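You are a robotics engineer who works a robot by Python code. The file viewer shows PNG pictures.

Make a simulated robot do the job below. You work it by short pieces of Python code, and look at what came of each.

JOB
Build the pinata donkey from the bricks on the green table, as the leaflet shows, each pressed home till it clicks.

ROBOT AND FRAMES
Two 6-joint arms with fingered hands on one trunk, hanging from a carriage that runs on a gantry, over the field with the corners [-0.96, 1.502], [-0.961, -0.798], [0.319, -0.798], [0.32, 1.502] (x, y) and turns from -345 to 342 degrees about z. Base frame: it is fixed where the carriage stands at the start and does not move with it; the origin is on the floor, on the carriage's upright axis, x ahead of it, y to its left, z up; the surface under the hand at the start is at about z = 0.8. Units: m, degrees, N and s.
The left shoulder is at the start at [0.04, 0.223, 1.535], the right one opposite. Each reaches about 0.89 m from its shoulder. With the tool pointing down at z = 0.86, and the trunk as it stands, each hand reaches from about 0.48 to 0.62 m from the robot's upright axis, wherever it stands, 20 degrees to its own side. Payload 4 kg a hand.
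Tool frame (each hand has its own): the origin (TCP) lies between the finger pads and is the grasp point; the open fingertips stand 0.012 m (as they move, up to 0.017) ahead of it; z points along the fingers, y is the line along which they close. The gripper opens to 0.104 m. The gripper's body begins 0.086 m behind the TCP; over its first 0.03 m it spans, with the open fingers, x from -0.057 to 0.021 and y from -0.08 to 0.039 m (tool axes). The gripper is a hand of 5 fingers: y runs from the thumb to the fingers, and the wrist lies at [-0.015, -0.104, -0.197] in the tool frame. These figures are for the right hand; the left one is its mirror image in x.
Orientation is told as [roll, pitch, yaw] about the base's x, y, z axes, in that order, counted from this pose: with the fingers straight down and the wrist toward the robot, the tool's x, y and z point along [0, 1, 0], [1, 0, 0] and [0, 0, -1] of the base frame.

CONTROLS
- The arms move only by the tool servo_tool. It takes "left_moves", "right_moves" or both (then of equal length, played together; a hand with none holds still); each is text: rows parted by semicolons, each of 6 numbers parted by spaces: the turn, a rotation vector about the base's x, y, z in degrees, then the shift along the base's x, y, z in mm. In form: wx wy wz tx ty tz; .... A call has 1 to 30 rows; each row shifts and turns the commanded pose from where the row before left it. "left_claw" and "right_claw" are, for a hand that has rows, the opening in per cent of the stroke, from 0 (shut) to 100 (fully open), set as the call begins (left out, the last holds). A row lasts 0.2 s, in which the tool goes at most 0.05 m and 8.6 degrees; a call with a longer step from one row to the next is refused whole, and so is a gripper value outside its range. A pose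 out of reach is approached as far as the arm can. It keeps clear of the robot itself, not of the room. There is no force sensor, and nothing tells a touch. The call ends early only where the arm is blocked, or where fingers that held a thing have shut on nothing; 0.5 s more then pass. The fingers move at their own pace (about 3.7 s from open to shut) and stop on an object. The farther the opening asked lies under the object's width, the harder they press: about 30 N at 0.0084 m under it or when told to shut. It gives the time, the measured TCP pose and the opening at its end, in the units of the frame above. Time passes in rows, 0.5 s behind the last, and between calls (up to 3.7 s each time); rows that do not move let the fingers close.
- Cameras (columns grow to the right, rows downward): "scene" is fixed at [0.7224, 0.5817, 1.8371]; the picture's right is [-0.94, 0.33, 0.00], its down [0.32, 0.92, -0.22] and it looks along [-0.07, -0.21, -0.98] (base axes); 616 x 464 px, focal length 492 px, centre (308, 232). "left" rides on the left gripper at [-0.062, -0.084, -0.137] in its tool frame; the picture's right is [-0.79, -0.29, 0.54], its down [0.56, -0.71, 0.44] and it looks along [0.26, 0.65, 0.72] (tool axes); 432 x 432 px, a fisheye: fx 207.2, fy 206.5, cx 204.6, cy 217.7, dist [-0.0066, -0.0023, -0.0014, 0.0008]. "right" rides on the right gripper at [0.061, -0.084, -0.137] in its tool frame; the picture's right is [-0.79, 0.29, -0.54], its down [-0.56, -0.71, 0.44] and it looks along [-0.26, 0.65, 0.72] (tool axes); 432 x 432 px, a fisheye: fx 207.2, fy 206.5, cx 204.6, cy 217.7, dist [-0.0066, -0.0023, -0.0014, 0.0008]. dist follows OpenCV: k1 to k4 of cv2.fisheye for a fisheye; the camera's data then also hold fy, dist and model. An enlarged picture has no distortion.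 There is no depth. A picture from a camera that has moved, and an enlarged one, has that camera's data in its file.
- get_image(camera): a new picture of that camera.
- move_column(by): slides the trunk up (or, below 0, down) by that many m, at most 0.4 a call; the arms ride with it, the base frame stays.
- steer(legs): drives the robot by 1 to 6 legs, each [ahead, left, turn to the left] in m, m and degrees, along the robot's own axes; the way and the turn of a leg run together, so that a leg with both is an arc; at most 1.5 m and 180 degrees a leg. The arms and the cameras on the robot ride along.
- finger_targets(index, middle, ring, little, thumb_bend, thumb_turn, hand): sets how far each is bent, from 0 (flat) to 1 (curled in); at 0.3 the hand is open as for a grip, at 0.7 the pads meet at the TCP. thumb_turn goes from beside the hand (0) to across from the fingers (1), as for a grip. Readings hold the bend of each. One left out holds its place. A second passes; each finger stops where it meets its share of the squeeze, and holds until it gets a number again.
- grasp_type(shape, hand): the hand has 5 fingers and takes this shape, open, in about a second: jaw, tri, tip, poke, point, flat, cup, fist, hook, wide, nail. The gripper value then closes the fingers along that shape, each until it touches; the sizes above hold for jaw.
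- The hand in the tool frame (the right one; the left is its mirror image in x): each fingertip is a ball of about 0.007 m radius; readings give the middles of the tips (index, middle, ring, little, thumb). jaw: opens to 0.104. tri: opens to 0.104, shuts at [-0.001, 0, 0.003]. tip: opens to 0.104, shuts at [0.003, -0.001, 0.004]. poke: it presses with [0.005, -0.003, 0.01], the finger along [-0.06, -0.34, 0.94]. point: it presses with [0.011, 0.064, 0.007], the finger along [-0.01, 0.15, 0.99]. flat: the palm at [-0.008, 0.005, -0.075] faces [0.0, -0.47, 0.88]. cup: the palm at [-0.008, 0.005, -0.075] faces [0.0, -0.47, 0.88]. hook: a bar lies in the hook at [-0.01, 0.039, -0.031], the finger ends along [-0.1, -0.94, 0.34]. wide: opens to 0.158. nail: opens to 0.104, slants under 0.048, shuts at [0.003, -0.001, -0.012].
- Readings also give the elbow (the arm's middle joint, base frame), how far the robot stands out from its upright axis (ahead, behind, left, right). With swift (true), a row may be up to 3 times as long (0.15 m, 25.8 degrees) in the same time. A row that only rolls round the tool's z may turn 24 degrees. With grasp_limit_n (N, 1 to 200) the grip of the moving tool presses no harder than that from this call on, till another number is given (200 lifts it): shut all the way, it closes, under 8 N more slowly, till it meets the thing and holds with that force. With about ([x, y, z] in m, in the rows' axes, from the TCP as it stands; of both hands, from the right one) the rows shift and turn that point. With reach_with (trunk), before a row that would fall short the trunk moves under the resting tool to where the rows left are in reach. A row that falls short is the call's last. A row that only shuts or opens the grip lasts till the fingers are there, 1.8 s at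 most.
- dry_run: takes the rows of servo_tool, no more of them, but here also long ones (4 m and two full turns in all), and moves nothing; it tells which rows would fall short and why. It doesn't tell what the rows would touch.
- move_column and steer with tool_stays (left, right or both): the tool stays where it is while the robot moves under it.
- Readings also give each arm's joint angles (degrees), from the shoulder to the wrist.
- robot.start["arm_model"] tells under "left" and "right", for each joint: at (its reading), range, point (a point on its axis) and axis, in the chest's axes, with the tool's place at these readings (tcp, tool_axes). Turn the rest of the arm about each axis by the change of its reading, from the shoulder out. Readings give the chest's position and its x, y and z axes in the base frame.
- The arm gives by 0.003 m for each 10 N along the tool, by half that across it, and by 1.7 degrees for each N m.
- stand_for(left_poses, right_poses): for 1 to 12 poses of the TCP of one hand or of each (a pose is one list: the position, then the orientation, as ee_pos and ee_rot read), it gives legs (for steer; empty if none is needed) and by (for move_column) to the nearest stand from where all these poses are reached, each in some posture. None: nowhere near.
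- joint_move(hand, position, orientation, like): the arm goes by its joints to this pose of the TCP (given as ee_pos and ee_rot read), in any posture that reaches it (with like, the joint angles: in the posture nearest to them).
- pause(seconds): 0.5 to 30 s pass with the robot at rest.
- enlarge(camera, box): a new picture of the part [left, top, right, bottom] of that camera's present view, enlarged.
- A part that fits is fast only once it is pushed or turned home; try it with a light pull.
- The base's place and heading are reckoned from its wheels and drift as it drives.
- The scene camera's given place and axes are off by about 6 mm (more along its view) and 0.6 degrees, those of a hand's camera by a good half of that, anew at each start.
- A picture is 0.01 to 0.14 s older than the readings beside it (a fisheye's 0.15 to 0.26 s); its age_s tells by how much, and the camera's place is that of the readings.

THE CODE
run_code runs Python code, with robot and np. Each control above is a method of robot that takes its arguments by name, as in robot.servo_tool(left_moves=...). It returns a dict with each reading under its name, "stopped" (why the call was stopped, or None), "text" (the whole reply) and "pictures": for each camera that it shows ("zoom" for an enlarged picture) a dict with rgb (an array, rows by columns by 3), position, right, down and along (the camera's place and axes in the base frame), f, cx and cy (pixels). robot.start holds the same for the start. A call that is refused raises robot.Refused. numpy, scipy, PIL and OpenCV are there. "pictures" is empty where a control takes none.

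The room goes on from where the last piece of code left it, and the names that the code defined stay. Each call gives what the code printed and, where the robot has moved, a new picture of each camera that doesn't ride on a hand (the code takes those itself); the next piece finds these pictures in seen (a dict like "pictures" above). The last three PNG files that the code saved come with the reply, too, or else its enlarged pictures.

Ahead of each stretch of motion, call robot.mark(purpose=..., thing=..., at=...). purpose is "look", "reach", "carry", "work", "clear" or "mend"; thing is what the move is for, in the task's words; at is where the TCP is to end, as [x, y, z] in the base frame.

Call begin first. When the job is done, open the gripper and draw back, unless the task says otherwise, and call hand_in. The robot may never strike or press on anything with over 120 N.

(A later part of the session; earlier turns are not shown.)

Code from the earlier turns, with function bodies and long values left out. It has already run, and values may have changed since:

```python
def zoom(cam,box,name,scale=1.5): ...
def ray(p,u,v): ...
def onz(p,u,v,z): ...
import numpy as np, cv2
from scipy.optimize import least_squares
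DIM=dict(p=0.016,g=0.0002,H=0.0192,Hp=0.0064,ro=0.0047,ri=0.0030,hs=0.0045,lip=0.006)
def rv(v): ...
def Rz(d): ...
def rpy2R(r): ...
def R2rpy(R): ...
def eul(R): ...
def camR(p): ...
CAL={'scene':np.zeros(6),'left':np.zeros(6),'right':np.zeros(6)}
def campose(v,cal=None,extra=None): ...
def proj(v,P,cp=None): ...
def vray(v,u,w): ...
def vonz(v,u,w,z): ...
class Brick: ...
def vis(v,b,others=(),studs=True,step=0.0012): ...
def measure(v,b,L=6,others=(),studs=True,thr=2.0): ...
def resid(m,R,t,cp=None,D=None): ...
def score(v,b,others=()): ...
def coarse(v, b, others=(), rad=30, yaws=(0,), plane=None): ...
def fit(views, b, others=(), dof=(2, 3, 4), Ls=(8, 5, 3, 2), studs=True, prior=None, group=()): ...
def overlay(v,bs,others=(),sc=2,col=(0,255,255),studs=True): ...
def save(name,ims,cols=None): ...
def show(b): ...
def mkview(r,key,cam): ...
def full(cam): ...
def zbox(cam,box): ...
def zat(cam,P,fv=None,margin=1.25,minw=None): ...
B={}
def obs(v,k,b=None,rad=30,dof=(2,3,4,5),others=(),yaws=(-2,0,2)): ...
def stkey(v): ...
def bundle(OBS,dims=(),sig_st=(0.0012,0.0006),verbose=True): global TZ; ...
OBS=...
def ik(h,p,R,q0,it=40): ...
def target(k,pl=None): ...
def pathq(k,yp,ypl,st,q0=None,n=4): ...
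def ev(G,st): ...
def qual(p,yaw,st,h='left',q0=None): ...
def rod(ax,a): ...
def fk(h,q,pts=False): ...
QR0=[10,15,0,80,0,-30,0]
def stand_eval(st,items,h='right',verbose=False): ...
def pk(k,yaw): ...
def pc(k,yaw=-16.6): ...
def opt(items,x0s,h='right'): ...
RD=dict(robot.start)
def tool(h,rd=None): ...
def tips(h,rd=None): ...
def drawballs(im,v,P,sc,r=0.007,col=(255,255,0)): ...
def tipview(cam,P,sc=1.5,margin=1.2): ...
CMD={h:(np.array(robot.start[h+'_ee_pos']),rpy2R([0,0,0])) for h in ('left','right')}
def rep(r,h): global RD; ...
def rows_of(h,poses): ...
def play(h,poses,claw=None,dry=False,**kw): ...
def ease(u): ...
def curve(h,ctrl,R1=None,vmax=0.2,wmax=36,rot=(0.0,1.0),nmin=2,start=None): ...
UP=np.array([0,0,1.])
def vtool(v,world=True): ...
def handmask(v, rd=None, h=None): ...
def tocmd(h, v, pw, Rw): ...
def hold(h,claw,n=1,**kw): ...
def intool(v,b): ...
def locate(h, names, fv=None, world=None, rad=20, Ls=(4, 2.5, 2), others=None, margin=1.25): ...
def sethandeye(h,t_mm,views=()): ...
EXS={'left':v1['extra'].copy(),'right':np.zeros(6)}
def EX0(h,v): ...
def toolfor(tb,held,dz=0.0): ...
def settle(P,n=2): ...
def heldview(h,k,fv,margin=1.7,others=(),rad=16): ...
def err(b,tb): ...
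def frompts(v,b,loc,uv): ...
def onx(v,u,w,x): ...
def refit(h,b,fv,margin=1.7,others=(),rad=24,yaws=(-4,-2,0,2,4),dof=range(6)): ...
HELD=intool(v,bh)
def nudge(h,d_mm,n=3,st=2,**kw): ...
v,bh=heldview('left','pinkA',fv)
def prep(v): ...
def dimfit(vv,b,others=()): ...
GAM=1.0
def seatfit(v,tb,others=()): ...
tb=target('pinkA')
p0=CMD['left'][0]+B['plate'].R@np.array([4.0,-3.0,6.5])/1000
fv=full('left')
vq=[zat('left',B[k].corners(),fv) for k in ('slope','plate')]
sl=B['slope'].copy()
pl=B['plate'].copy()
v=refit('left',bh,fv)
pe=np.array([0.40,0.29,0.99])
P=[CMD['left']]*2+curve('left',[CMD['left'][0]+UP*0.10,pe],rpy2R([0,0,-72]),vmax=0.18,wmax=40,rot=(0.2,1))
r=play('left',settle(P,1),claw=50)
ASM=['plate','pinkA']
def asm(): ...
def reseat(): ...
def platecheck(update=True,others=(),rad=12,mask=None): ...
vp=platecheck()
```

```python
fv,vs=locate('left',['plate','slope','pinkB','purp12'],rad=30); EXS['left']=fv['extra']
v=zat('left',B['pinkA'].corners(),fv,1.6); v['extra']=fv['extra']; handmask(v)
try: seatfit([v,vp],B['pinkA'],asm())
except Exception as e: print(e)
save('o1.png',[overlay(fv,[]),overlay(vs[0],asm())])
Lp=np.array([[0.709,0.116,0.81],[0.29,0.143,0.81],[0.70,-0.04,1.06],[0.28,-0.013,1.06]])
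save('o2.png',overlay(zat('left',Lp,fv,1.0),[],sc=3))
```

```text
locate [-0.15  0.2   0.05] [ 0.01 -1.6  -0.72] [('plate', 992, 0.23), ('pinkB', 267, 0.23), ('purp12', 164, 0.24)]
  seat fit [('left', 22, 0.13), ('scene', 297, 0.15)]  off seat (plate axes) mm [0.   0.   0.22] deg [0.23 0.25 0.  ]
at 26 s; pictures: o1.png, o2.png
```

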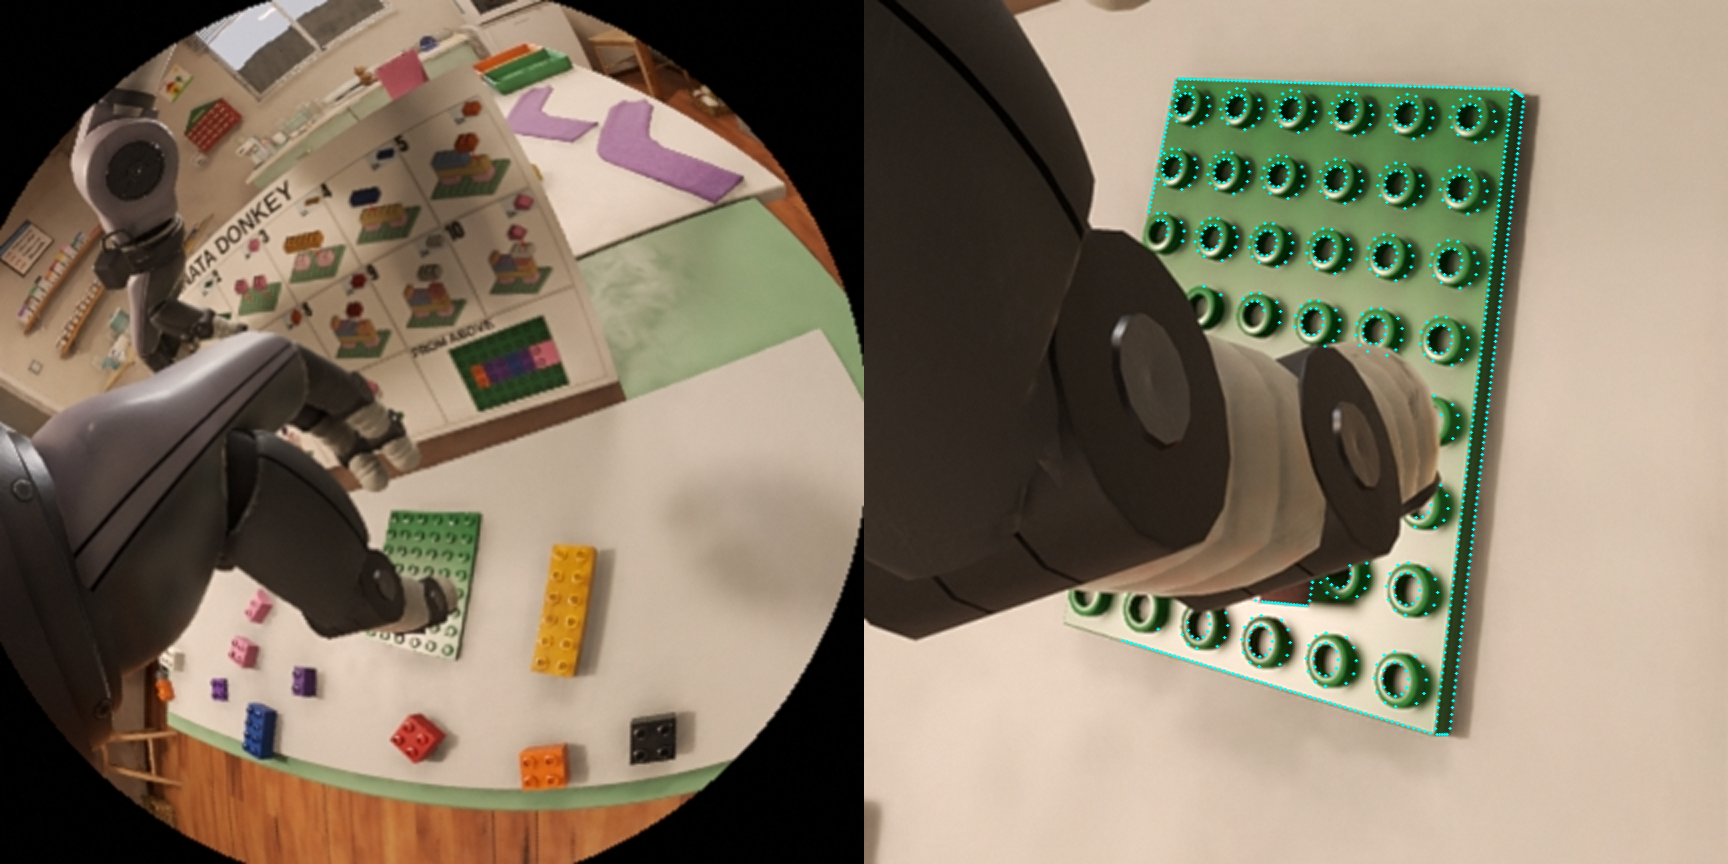

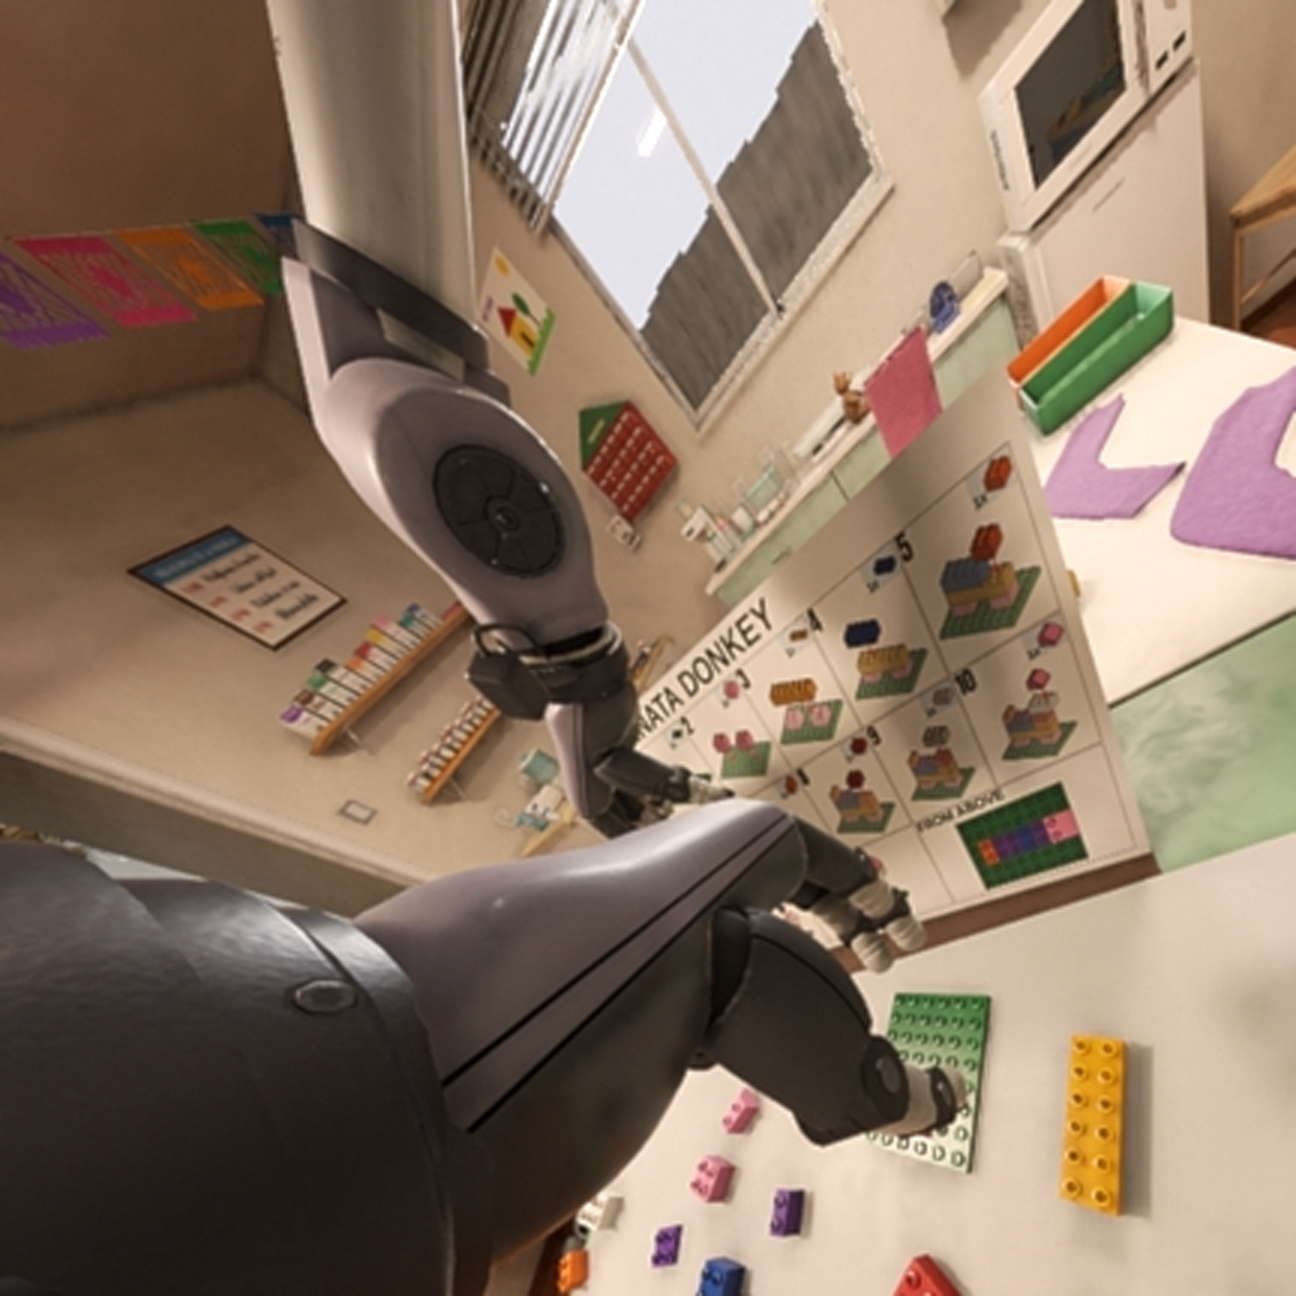

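```python
def sync(r):
    global RD
    RD={k:v for k,v in r.items() if k not in('pictures','text')}
    for h in ('left','right'): CMD[h]=tool(h)
    print('t=%.1f'%r['clock'],r['stopped'],'base',r['robot x, y, heading'],'chest',r['chest position'],'R',r['right_ee_pos'],r['right_ee_rot'],r['right_joint angles'],'L',r['left_ee_pos'])
b=B['pinkB']
robot.mark(purpose='reach',thing='second pink 2x2 brick (leg)',at=[float(x) for x in b.t+UP*0.017])
r=robot.steer(legs=[[0.167,0.70,0]]); sync(r)
save('o1.png',[overlay(full('left'),[]),overlay(full('right'),[])])
```

```text
t=30.3 None base [0.1627, 0.711, 1.4] chest [0.1628, 0.7125, 1.5352] R [0.7784, 0.8095, 0.9814] [-0.1, 0.0, 1.2] [54.2, -22.3, 0.0, 5.6, 136.3, 31.7, -134.0] L [0.5575, 1.0124, 0.9909]
at 30 s; pictures: scene, o1.png
```

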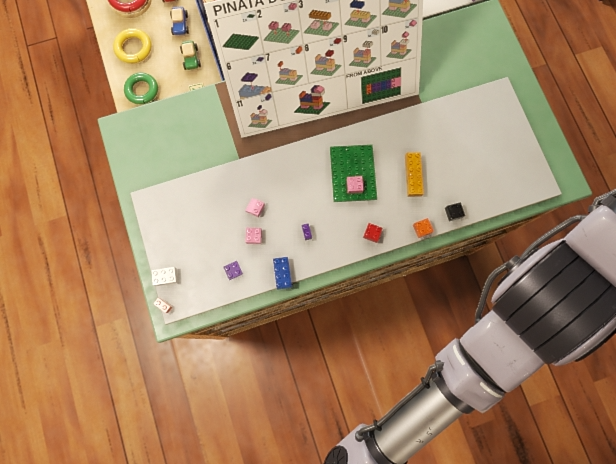

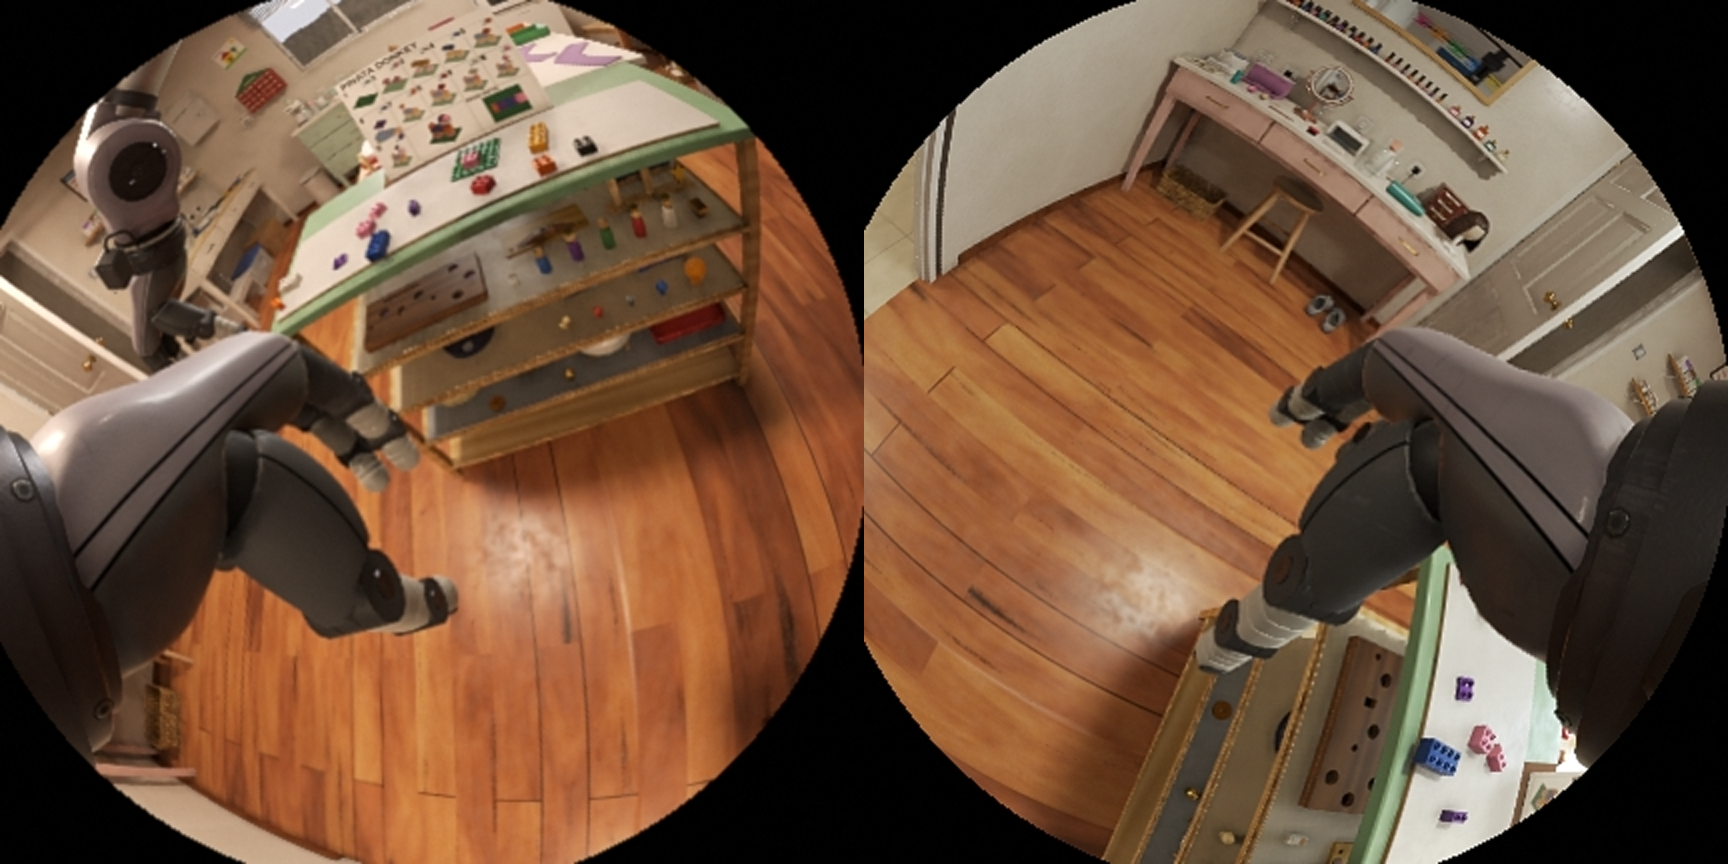

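```python
st=(0.163,0.712,1.3,1.535); pw=b.t+UP*(0.065+0.15); yw=eul(b.R)[2]-90-0.5
ql,q=qual(pw,yw,st,'right',QR0); print(ql,q)
r=robot.joint_move(hand='right',position=[float(x) for x in pw],orientation=[0,0,float(yw)],like=[float(x) for x in q]); sync(r)
r=robot.grasp_type(shape='tri',hand='right'); sync(r)
r=robot.move_column(by=-0.15); sync(r); print(r['text'])
fv=full('right'); v=zat('right',b.corners(),fv,2.5)
save('o1.png',[overlay(fv,[]),overlay(v,[b])])
```

```text
2.18 [ 17.3429   9.6725   0.      75.3686  -4.7238 -58.3724  23.6178]
t=33.9 None base [0.1628, 0.7114, 1.4] chest [0.1629, 0.7128, 1.5348] R [0.7491, 0.3391, 1.0234] [-0.2, -0.1, -21.2] [17.2, 9.6, 0.0, 75.4, -4.9, -58.2, 23.6] L [0.5575, 1.0128, 0.9909]
t=34.8 None base [0.1628, 0.7114, 1.4] chest [0.1629, 0.7128, 1.5348] R [0.7496, 0.3396, 1.0234] [-0.1, -0.1, -21.1] [17.3, 9.6, 0.0, 75.3, -4.9, -58.1, 23.5] L [0.5575, 1.0126, 0.9908]
t=37.2 None base [0.1628, 0.7114, 1.4] chest [0.1635, 0.7112, 1.3855] R [0.7498, 0.3401, 0.8744] [-0.1, -0.1, -21.1] [17.3, 9.6, 0.0, 75.4, -4.8, -58.2, 23.5] L [0.5562, 1.0114, 0.8399]
clock: 37.2
left_ee_pos: [0.5562, 1.0114, 0.8399]
left_ee_rot: [-0.1, -0.1, -70.7]
left_gripper_width: 0.0511
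left_shape: tri
left_bend: [0.5, 0.5, 0.95, 0.96, 0.5, 1.0]
left_fingertips: [[-0.0088, 0.0333, 0.0043], [0.0101, 0.0334, 0.0042], [0.0262, -0.0072, -0.0549], [0.0421, -0.0109, -0.0622], [0.0002, -0.0339, 0.0029]]
left_joint angles: [-1.0, 21.5, 0.0, 98.3, 56.2, -83.0, -69.0]
left_elbow: [0.2213, 1.0674, 1.0652]
right_ee_pos: [0.7498, 0.3401, 0.8744]
right_ee_rot: [-0.1, -0.1, -21.1]
right_gripper_width: 0.104
right_shape: tri
right_bend: [0.3, 0.3, 0.95, 0.96, 0.3, 0.98]
right_fingertips: [[0.0107, 0.058, 0.0031], [-0.0098, 0.0594, 0.0036], [-0.0254, -0.0084, -0.0553], [-0.0419, -0.0102, -0.0616], [-0.0006, -0.0595, 0.0013]]
right_joint angles: [17.3, 9.6, 0.0, 75.4, -4.8, -58.2, 23.5]
right_elbow: [0.3399, 0.4346, 1.0714]
trunk travel left (down, up): [-0.638, 0.162]
robot x, y, heading: [0.1628, 0.7114, 1.4]
stands out: [0.649, 0.094, 0.443, 0.451]
chest position: [0.1635, 0.7112, 1.3855]
chest axes: [[0.9998, 0.0216, 0.0], [-0.0216, 0.9998, 0.0], [0.0, 0.0, 1.0]]
at 37 s; pictures: scene, o1.png
```

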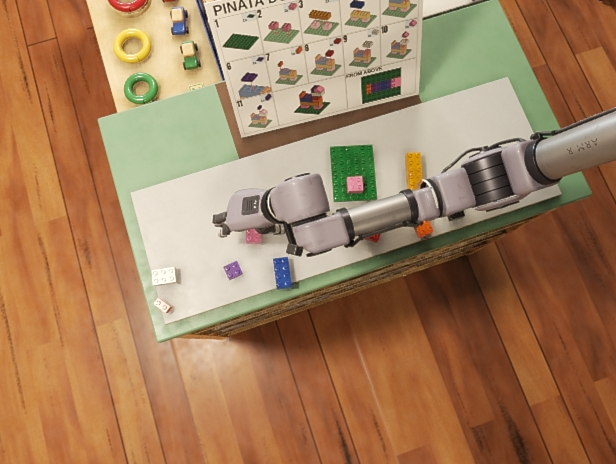

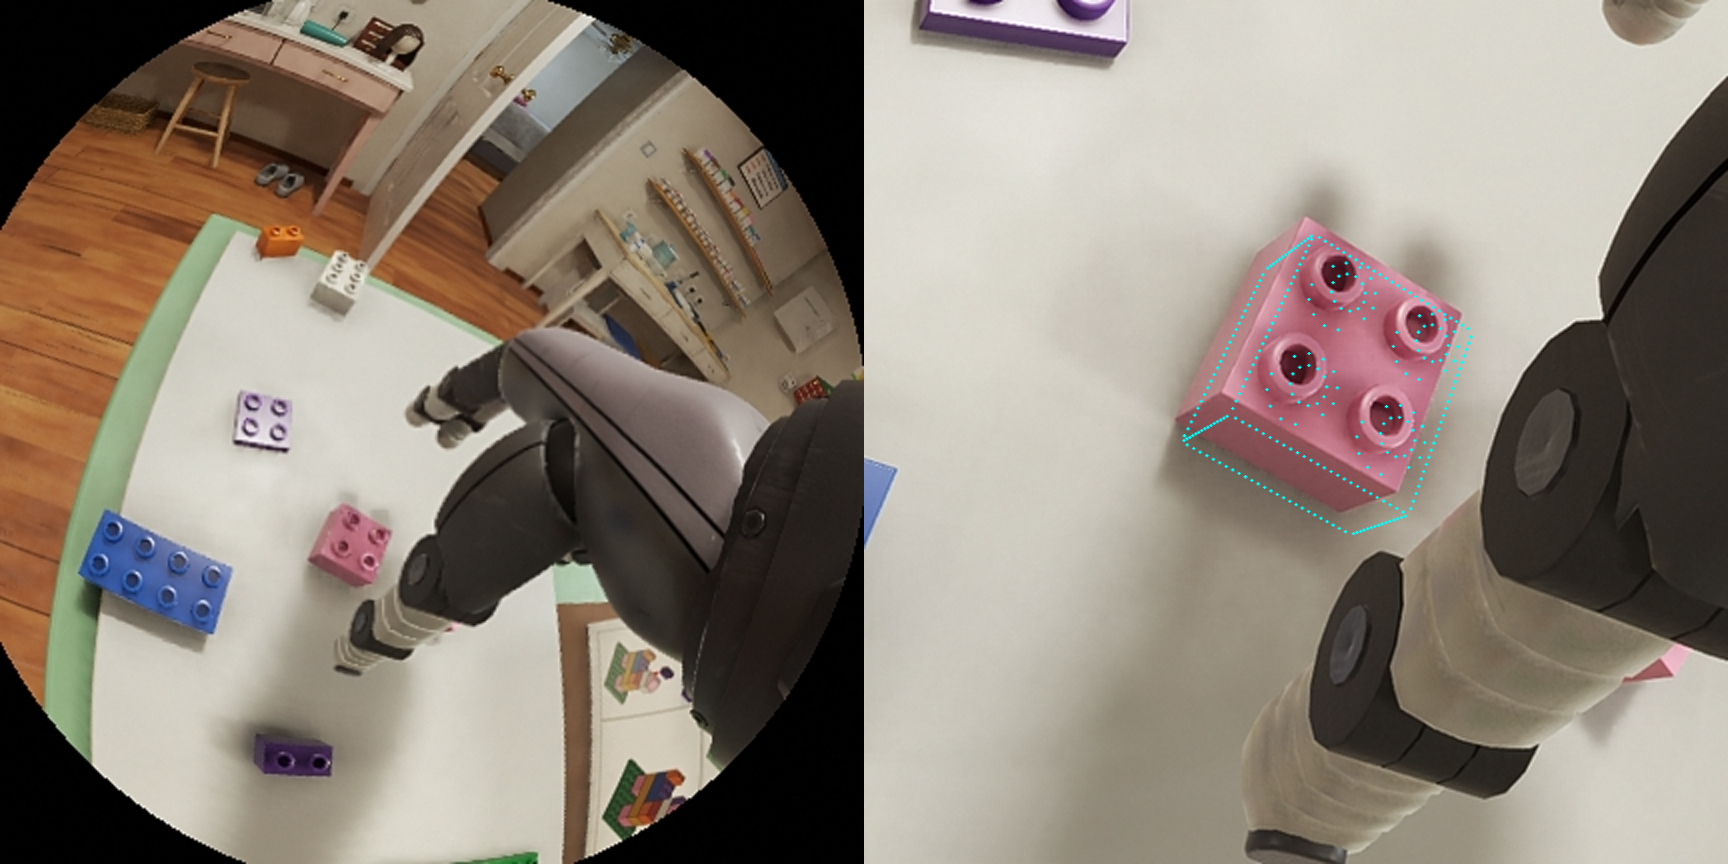

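```python
CAL['right'][3:]=np.array([0.0,1.8,-0.5])/1000
fv,vs=locate('right',['pinkB','blue','pplate','white','or12','purp12'],rad=24); EXS['right']=fv['extra']
p,R=vtool(fv); print('tool',p,R2rpy(R),'cmd',CMD['right'][0],R2rpy(CMD['right'][1]))
def tipzoom(h,fv,idx,sc=1.5):
    p,R=vtool(fv); P=(np.array(RD[h+'_fingertips'])@R.T+p)[idx]; Q=np.concatenate([P+d for d in np.r_[np.eye(3),-np.eye(3)]*0.012]); v=zat(h,Q,fv); v['extra']=fv['extra']; return drawballs(overlay(v,[],sc=sc),v,P,sc)
save('o2.png',[tipzoom('right',fv,[0,1]),tipzoom('right',fv,[4])])
pg,Rg=tocmd('right',fv,b.t+UP*0.0175,rpy2R([0,0,eul(b.R)[2]-90-0.5]))
r=play('right',settle(curve('right',[pg+UP*0.02,pg],Rg,vmax=0.06),2),claw=46); print(r['right_fingertips'])
fv,vs=locate('right',['blue','pplate','white','or12'],rad=20); EXS['right']=fv['extra']
bh=b.copy(); v=refit('right',bh,fv)
p,R=vtool(v); T=np.array(RD['right_fingertips'])@R.T+p
vsn=zat('scene',b.corners())
save('o1.png',[drawballs(overlay(v,[bh]),v,T,2),drawballs(overlay(vsn,[bh]),vsn,T,2)])
```

```text
locate [-0.18  0.09  0.11] [-2.78 -0.88  1.75] [('pinkB', 297, 0.37), ('blue', 348, 0.25), ('pplate', 261, 0.41), ('white', 307, 0.36), ('or12', 187, 0.18), ('purp12', 204, 0.42)]
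tool [0.7485 0.3418 0.8759] [ -0.1642  -0.181  -20.9697] cmd [0.7498 0.3401 0.8744] [ -0.1  -0.1 -21.1]
t=39.1 stop=None pos=[0.7525, 0.3377, 0.8239] rot=[0.0, -0.1, -21.1] w=0.0462 | meas-cmd [ 1.1 -0.4 -0.8] mm [-0.13 -0.15  0.14] deg | q=[18.8, 8.8, 0.0, 63.6, -6.4, -48.0, 24.8]
[[0.0082, 0.0308, 0.0035], [-0.0104, 0.0313, 0.004], [-0.0252, -0.0069, -0.0559], [-0.0419, -0.0102, -0.0616], [0.0001, -0.0318, 0.0031]]
locate [-0.19  0.13  0.12] [-0.97  0.93  1.36] [('blue', 346, 0.27), ('pplate', 250, 0.54), ('white', 299, 0.35), ('or12', 185, 0.24)]
[('right', 218, 0.16)] pinkB t=[750.18 339.58 808.66] rpy=[-0.2  -0.03 69.44] in tool [-0.17 -0.54 16.96] | tool-cmd [-0.61  1.44  0.9 ]
at 39 s; pictures: scene, o2.png
```

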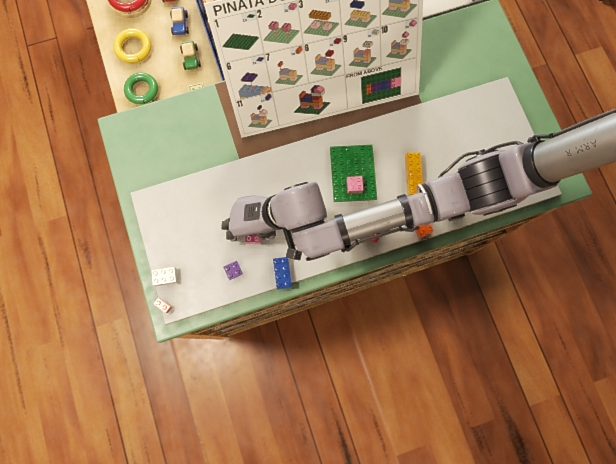

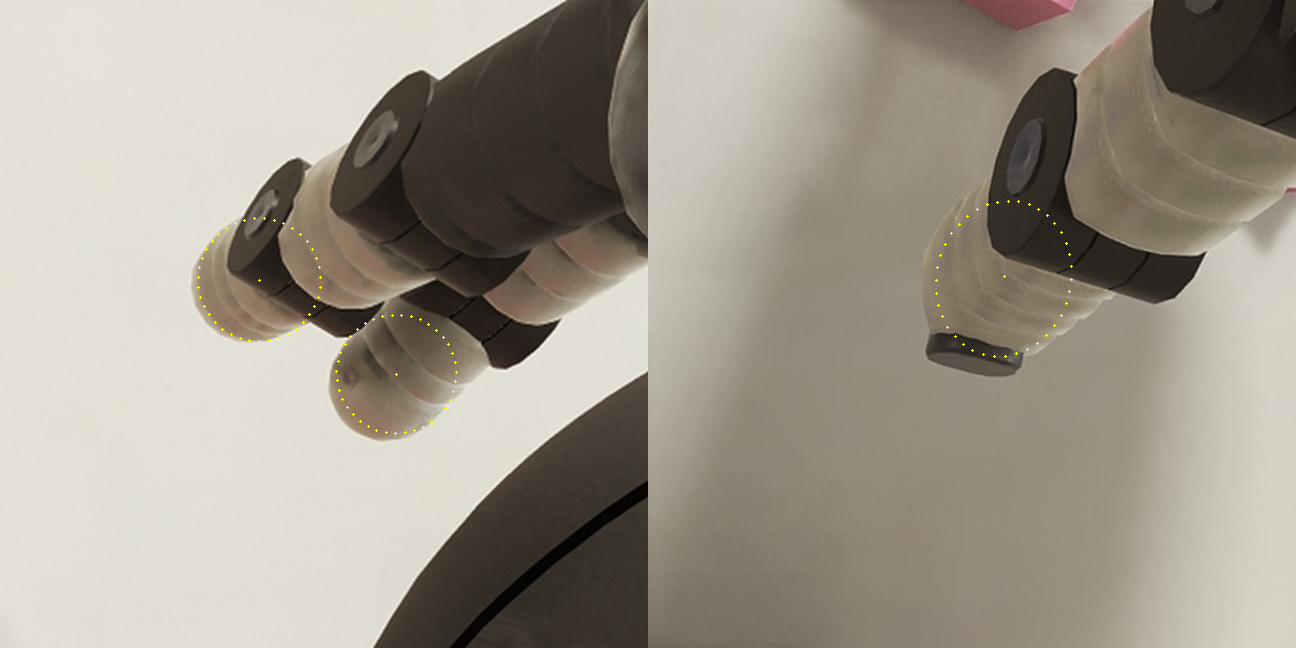

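```python
sethandeye('right',[0.7,1.6,-0.5],[fv,v]); EXS['right']=fv['extra']
def boxdist(P,b):
    a,bb_,h=b.size(); h+=DIM['hs']; q=abs((P-b.t)@b.R-[0,0,h/2])-[a,bb_,h/2]; return np.linalg.norm(np.maximum(q,0),axis=1)+np.minimum(q.max(1),0)
def clearance(h,P,v,held=None,skip=(),tipsT=None):
    p0,R0_=vtool(v); pc_,Rc=CMD[h]; T=np.array(RD[h+'_fingertips']) if tipsT is None else tipsT; out={}
    Q=[CMD[h]]+list(P); S=[]
    for (a,A),(c,C) in zip(Q[:-1],Q[1:]):
        for u in (0.33,0.67,1): S.append((a+(c-a)*u,C))
    for p,R in S:
        pw=p-pc_+p0; Rw=R@Rc.T@R0_; X=T@Rw.T+pw; rad=np.full(len(X),0.007)
        if held is not None:
            hb=B[held].copy(); hb.t=pw+Rw@HELD[0]; hb.R=Rw@HELD[1]; a,bb_,_=hb.size(); g=np.array([[x*a,y*bb_,0] for x in np.linspace(-1,1,7) for y in (-1,0,1)])@hb.R.T+hb.t; X=np.r_[X,g]; rad=np.r_[rad,np.zeros(len(g))]
        for k,bq in B.items():
            if k==held or k in skip: continue
            out[k]=min(out.get(k,9),(boxdist(X,bq)-rad).min())
    o={k:round(float(d*1000),1) for k,d in out.items() if d<0.02}; print('clearance mm',o); return o
k='pinkB'
r=hold('right',15,n=2,grasp_limit_n=10); print(r['right_fingertips'])
fv,vs=locate('right',['blue','pplate','white','or12'],rad=14); EXS['right']=fv['extra']
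v=refit('right',bh,fv); HELD=intool(v,bh); im0=overlay(v,[bh])
tb=target(k); ph,Rh=tocmd('right',v,*toolfor(tb,HELD,0.013))
P=curve('right',[CMD['right'][0]+UP*0.09,ph+UP*0.07,ph],Rh,vmax=0.18,rot=(0.15,0.9)); clearance('right',P,v,k)
robot.mark(purpose='carry',thing='second pink 2x2 brick (leg)',at=[float(x) for x in ph-UP*0.013])
r=play('right',settle(P)); print(r['right_fingertips'])
def sitemask(fv):
    global TW
    TW={'right':vtool(fv)}
    return lambda vv: handmask(vv,h='right')
B[k]=tb.copy(); B[k].t=B[k].t+UP*0.013
fv,vs=locate('right',['plate','pinkA','purp12','slope','blue'],rad=24); EXS['right']=fv['extra']
v,bh=heldview('right',k,fv,others=asm()); err(bh,tb)
vsn=zat('scene',bh.corners()); sitemask(fv)(vsn)
save('o1.png',[im0,overlay(v,[bh]+asm())]); save('o2.png',[overlay(vsn,[bh]+asm())])
```

```text
t=40.6 stop=None pos=[0.7524, 0.3376, 0.8239] rot=[-0.1, -0.1, -21.1] w=0.0274 | meas-cmd [ 1.  -0.5 -0.8] mm [-0.22 -0.11  0.14] deg | q=[18.8, 8.8, 0.0, 63.7, -6.4, -48.0, 24.8]
[[0.007, 0.0196, 0.0044], [-0.0096, 0.0204, 0.0043], [-0.0259, -0.0072, -0.0618], [-0.042, -0.0087, -0.0675], [0.0004, -0.021, 0.0028]]
locate [-0.2   0.09  0.08] [-1.33  0.79  0.62] [('blue', 346, 0.24), ('pplate', 251, 0.51), ('white', 299, 0.3), ('or12', 186, 0.25)]
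[('right', 134, 0.15)] pinkB t=[751.46 339.28 809.3 ] rpy=[ 0.2  -0.47 68.37] in tool [ 0.38  1.01 15.64] | tool-cmd [-0.99  1.18  0.22]
clearance mm {'plate': 8.8, 'slope': 19.5}
t=44.2 stop=None pos=[0.4908, 0.2419, 0.8423] rot=[-0.1, -0.1, -15.0] w=0.0271 | meas-cmd [-0.4  0.7 -1.2] mm [ 0.3  -0.07 -0.07] deg | q=[-34.4, 40.1, 0.0, 105.8, 7.7, -37.4, 44.5]
[[0.0076, 0.0208, 0.0039], [-0.0096, 0.0204, 0.0043], [-0.0272, -0.0051, -0.0657], [-0.0433, -0.0078, -0.071], [0.0004, -0.021, 0.0028]]
locate [-0.12 -0.02  0.23] [-2.52 -0.72 -0.27] [('plate', 1101, 0.25), ('pinkA', 251, 0.56), ('purp12', 187, 0.18), ('slope', 205, 0.31), ('blue', 419, 0.21)]
[('right', 140, 0.13)] pinkB t=[491.12 242.3  827.68] rpy=[-0.1  -0.58 74.67] in tool [ 0.25  1.11 16.33] moved [-0.13  0.1   0.69] [-0.24  0.09 -0.33]
  off seat (plate axes) mm [ 0.81  0.87 12.58] deg [-0.1  -0.58 -0.01]
at 44 s; pictures: scene, o1.png, o2.png
```

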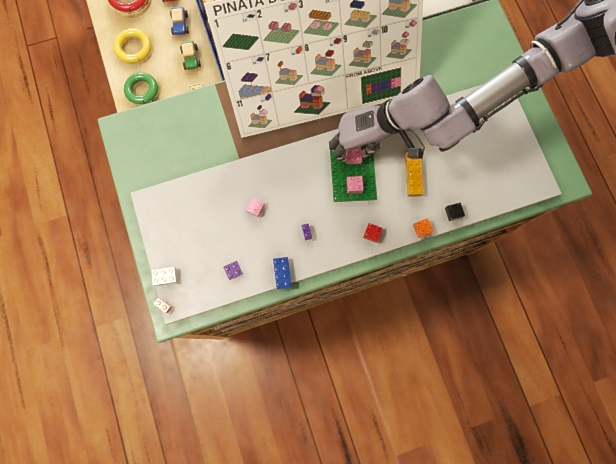

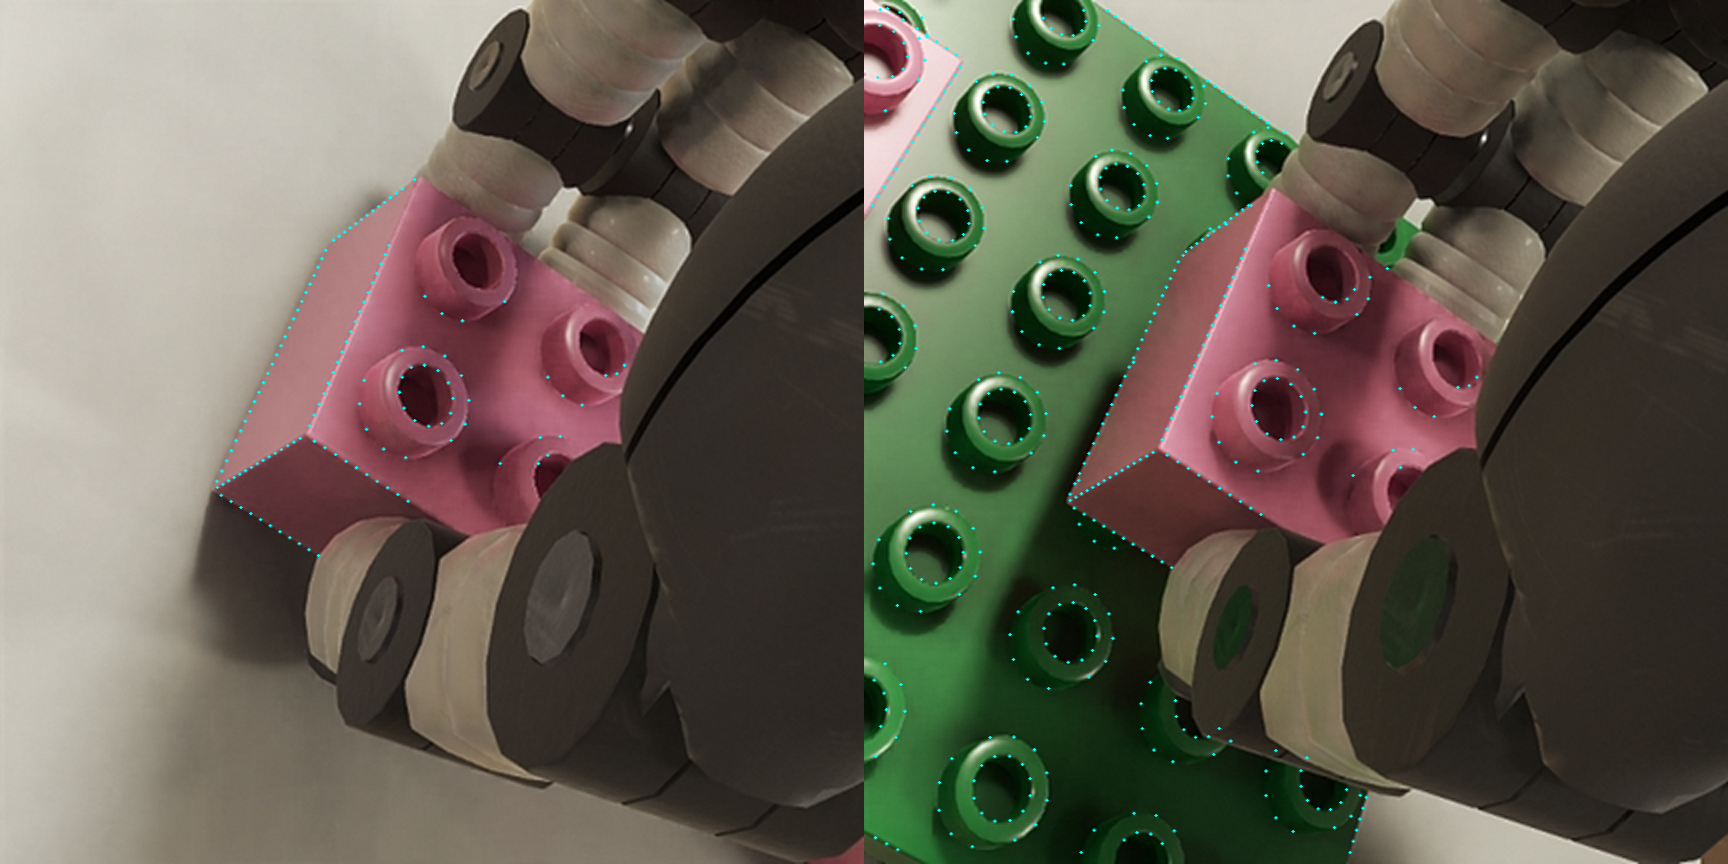

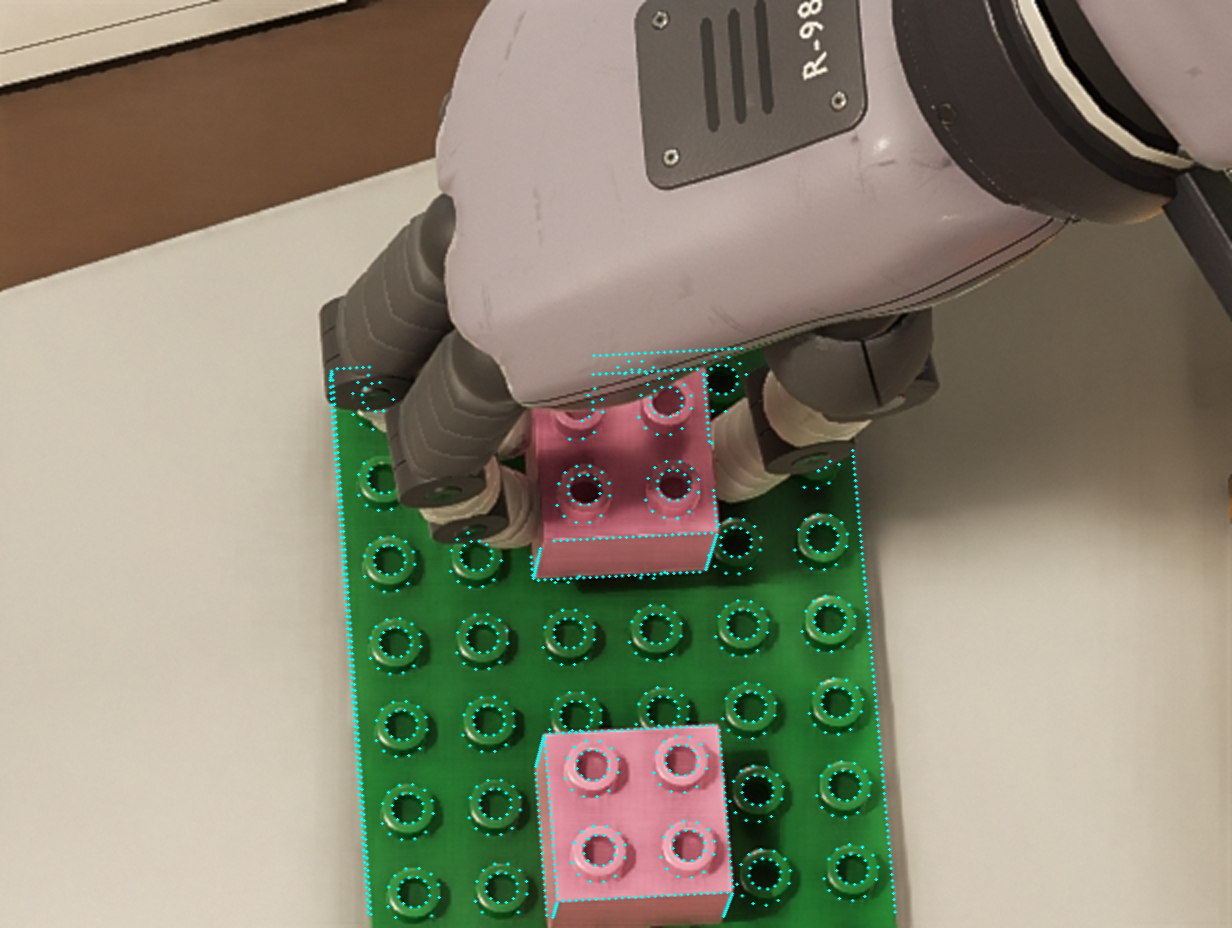

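```python
q=B['pinkA'].copy(); print(fit([vs[1],vsn],q,asm(),dof=range(6),Ls=(3,2,2))); err(q,target('pinkA'))
def jac(h,q):
    T,RR,P,A=fk(h,q,True); Rb=Rz(RD['robot x, y, heading'][2]); return np.delete(np.r_[Rb@np.cross(A,T-P).T,Rb@A.T],2,1)
J=jac('left',[17.0,6.4,0,46,30.8,-30,-39.1]); print('dq',np.degrees(np.linalg.solve(J,np.r_[0.0048,0.0031,0.006,np.radians([0.16,-0.5,0.15])])),'tau',J.T@[0,0,1,0,0,0])
for h,qq in (('left',[17.0,6.4,0,46,30.8,-30,-39.1]),('right',RD['right_joint angles'])):
    J=jac(h,qq)
    for Kc in ([1,1,1,1,1,1],[1,1,1.5,3,3,3]):
        d=J@np.diag(Kc)@J.T@[0,0,1,0,0,0]; print(h,Kc,d[:3]/d[2],np.degrees(d[3:])/d[2]*0.006)
def palmmask(vv,fv):
    p,R=vtool(fv); H,W=vv['rgb'].shape[:2]
    X=np.array([[x,y,z] for x in (-0.06,0.024) for y,z in ((0.04,-0.075),(0.02,-0.06),(-0.055,-0.09),(-0.07,-0.15),(0.0,-0.125))])@R.T+p
    m=np.zeros((H,W),np.uint8); cv2.fillConvexPoly(m,cv2.convexHull(proj(vv,X).astype(np.int32)),1); vv['mask']|=m>0
def sceneview(P,fv):
    global TW
    TW={'right':vtool(fv)}; vv=zat('scene',P,margin=1.1); handmask(vv,h='right'); palmmask(vv,fv); return vv
def site(k,refs,rad=16,pred=None,show_=True):
    # locate the hand camera, refit the model's base, and fit the held brick in the hand and scene cameras
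    global fv,vs,v,bh,tb,vsn,HELD
    f0=full('right'); f0['extra']=EXS['right']; p,R=vtool(f0); B[k].t=p+R@HELD[0]; B[k].R=R@HELD[1]
    vsn=sceneview(np.concatenate([g.corners() for g in asm()+[B[k]]]),f0)
    t0=B['plate'].t.copy(); y0=eul(B['plate'].R)[2]
    fit([vsn],B['plate'],[B[k]],Ls=(6,4,2,2),group=asm()); reseat()
    fv,vs=locate('right',refs,f0,rad=rad); EXS['right']=fv['extra']; tb=target(k)
    print('plate moved',np.round((B['plate'].t-t0)[:2]*1000,2),round(eul(B['plate'].R)[2]-y0,2))
    v,bh=heldview('right',k,fv,others=asm(),rad=rad+6); err(bh,tb)
    vsn['wt']=1.5; o=fit([v,vsn],bh,asm(),dof=range(6),Ls=(3,2,2)); print('  both',o,end=''); d,a=err(bh,tb)
    HELD=intool(v,bh); B[k]=bh.copy(); print('  tool-cmd',np.round((vtool(v)[0]-CMD['right'][0])*1000,2),'in tool',np.round(HELD[0]*1000,2),'tips',[RD['right_fingertips'][i] for i in (0,1,4)])
    if show_: save('o1.png',[overlay(v,[bh]+asm()),overlay(vsn,[bh]+asm())[:,200:1032]])
    return d,a
REF=['plate','pinkA','purp12','slope','blue']
d,a=site(k,REF)
ph,Rh=tocmd('right',v,*toolfor(tb,HELD,0.0055))
r=play('right',settle(curve('right',[ph+UP*0.003,ph],Rh,nmin=3)))
d,a=site(k,REF)
```

```text
[('right', 250, 0.43), ('scene', 258, 0.15)]
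  off seat (plate axes) mm [-0.06  0.   -0.03] deg [0.18 0.24 0.13]
dq [-0.1323  0.2312  1.2097 -0.5056 -0.4593  0.7588] tau [ 0.471   0.0775  0.3414 -0.0082  0.0768  0.0082]
left [1, 1, 1, 1, 1, 1] [1.3562 0.2112 1.    ] [ 0.1267 -0.8575  0.0166]
left [1, 1, 1.5, 3, 3, 3] [1.3556 0.2082 1.    ] [ 0.153  -0.9608  0.0491]
right [1, 1, 1, 1, 1, 1] [1.2312 0.1895 1.    ] [-0.1467 -0.9152  0.5175]
right [1, 1, 1.5, 3, 3, 3] [1.1842 0.3152 1.    ] [-0.1421 -1.0262  0.6218]
locate [-0.12 -0.02  0.23] [-2.5  -0.71 -0.26] [('plate', 1094, 0.25), ('pinkA', 251, 0.55), ('purp12', 186, 0.2), ('slope', 205, 0.24), ('blue', 419, 0.22)]
plate moved [ 0.   -0.03] 0.01
[('right', 140, 0.12)] pinkB t=[491.12 242.3  827.69] rpy=[-0.1  -0.57 74.68] in tool [ 0.25  1.11 16.33] moved [-0.13  0.1   0.69] [-0.25  0.09 -0.34]
  off seat (plate axes) mm [ 0.85  0.88 12.58] deg [-0.1  -0.57 -0.01]
  both [('right', 139, 0.24), ('scene', 140, 0.23)]  off seat (plate axes) mm [ 0.96  1.13 13.13] deg [-0.16 -0.42 -0.06]
  tool-cmd [-1.26  1.15  0.5 ] in tool [ 0.36  0.85 15.79] tips [[0.0076, 0.0208, 0.0039], [-0.0096, 0.0204, 0.0043], [0.0004, -0.021, 0.0028]]
t=45.3 stop=None pos=[0.4923, 0.2417, 0.8352] rot=[-0.7, -0.1, -15.1] w=0.0271 | meas-cmd [ 0.2  1.6 -0.7] mm [ 0.08 -0.18 -0.24] deg | q=[-33.0, 38.3, 0.0, 104.2, 7.6, -37.5, 42.2]
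locate [-0.02  0.04  0.1 ] [-1.93 -0.97  1.75] [('plate', 1077, 0.25), ('pinkA', 247, 0.58), ('purp12', 189, 0.16), ('slope', 204, 0.31), ('blue', 417, 0.2)]
plate moved [-0.  0.] -0.0
[('right', 140, 0.1)] pinkB t=[492.49 240.88 819.88] rpy=[-0.01 -0.05 74.63] in tool [ 0.19  1.2  16.55] moved [-0.17  0.35  0.76] [ 0.09  0.17 -0.01]
  off seat (plate axes) mm [-0.16 -0.82  4.78] deg [-0.01 -0.05 -0.06]
  both [('right', 140, 0.23), ('scene', 131, 1.04)]  off seat (plate axes) mm [ 0.09 -0.38  5.63] deg [-0.05  0.06 -0.1 ]
  tool-cmd [-0.82  1.09  0.54] in tool [ 0.44  0.77 15.69] tips [[0.0076, 0.0208, 0.0039], [-0.0096, 0.0204, 0.0043], [0.0004, -0.021, 0.0028]]
at 45 s; pictures: scene, o1.png
```

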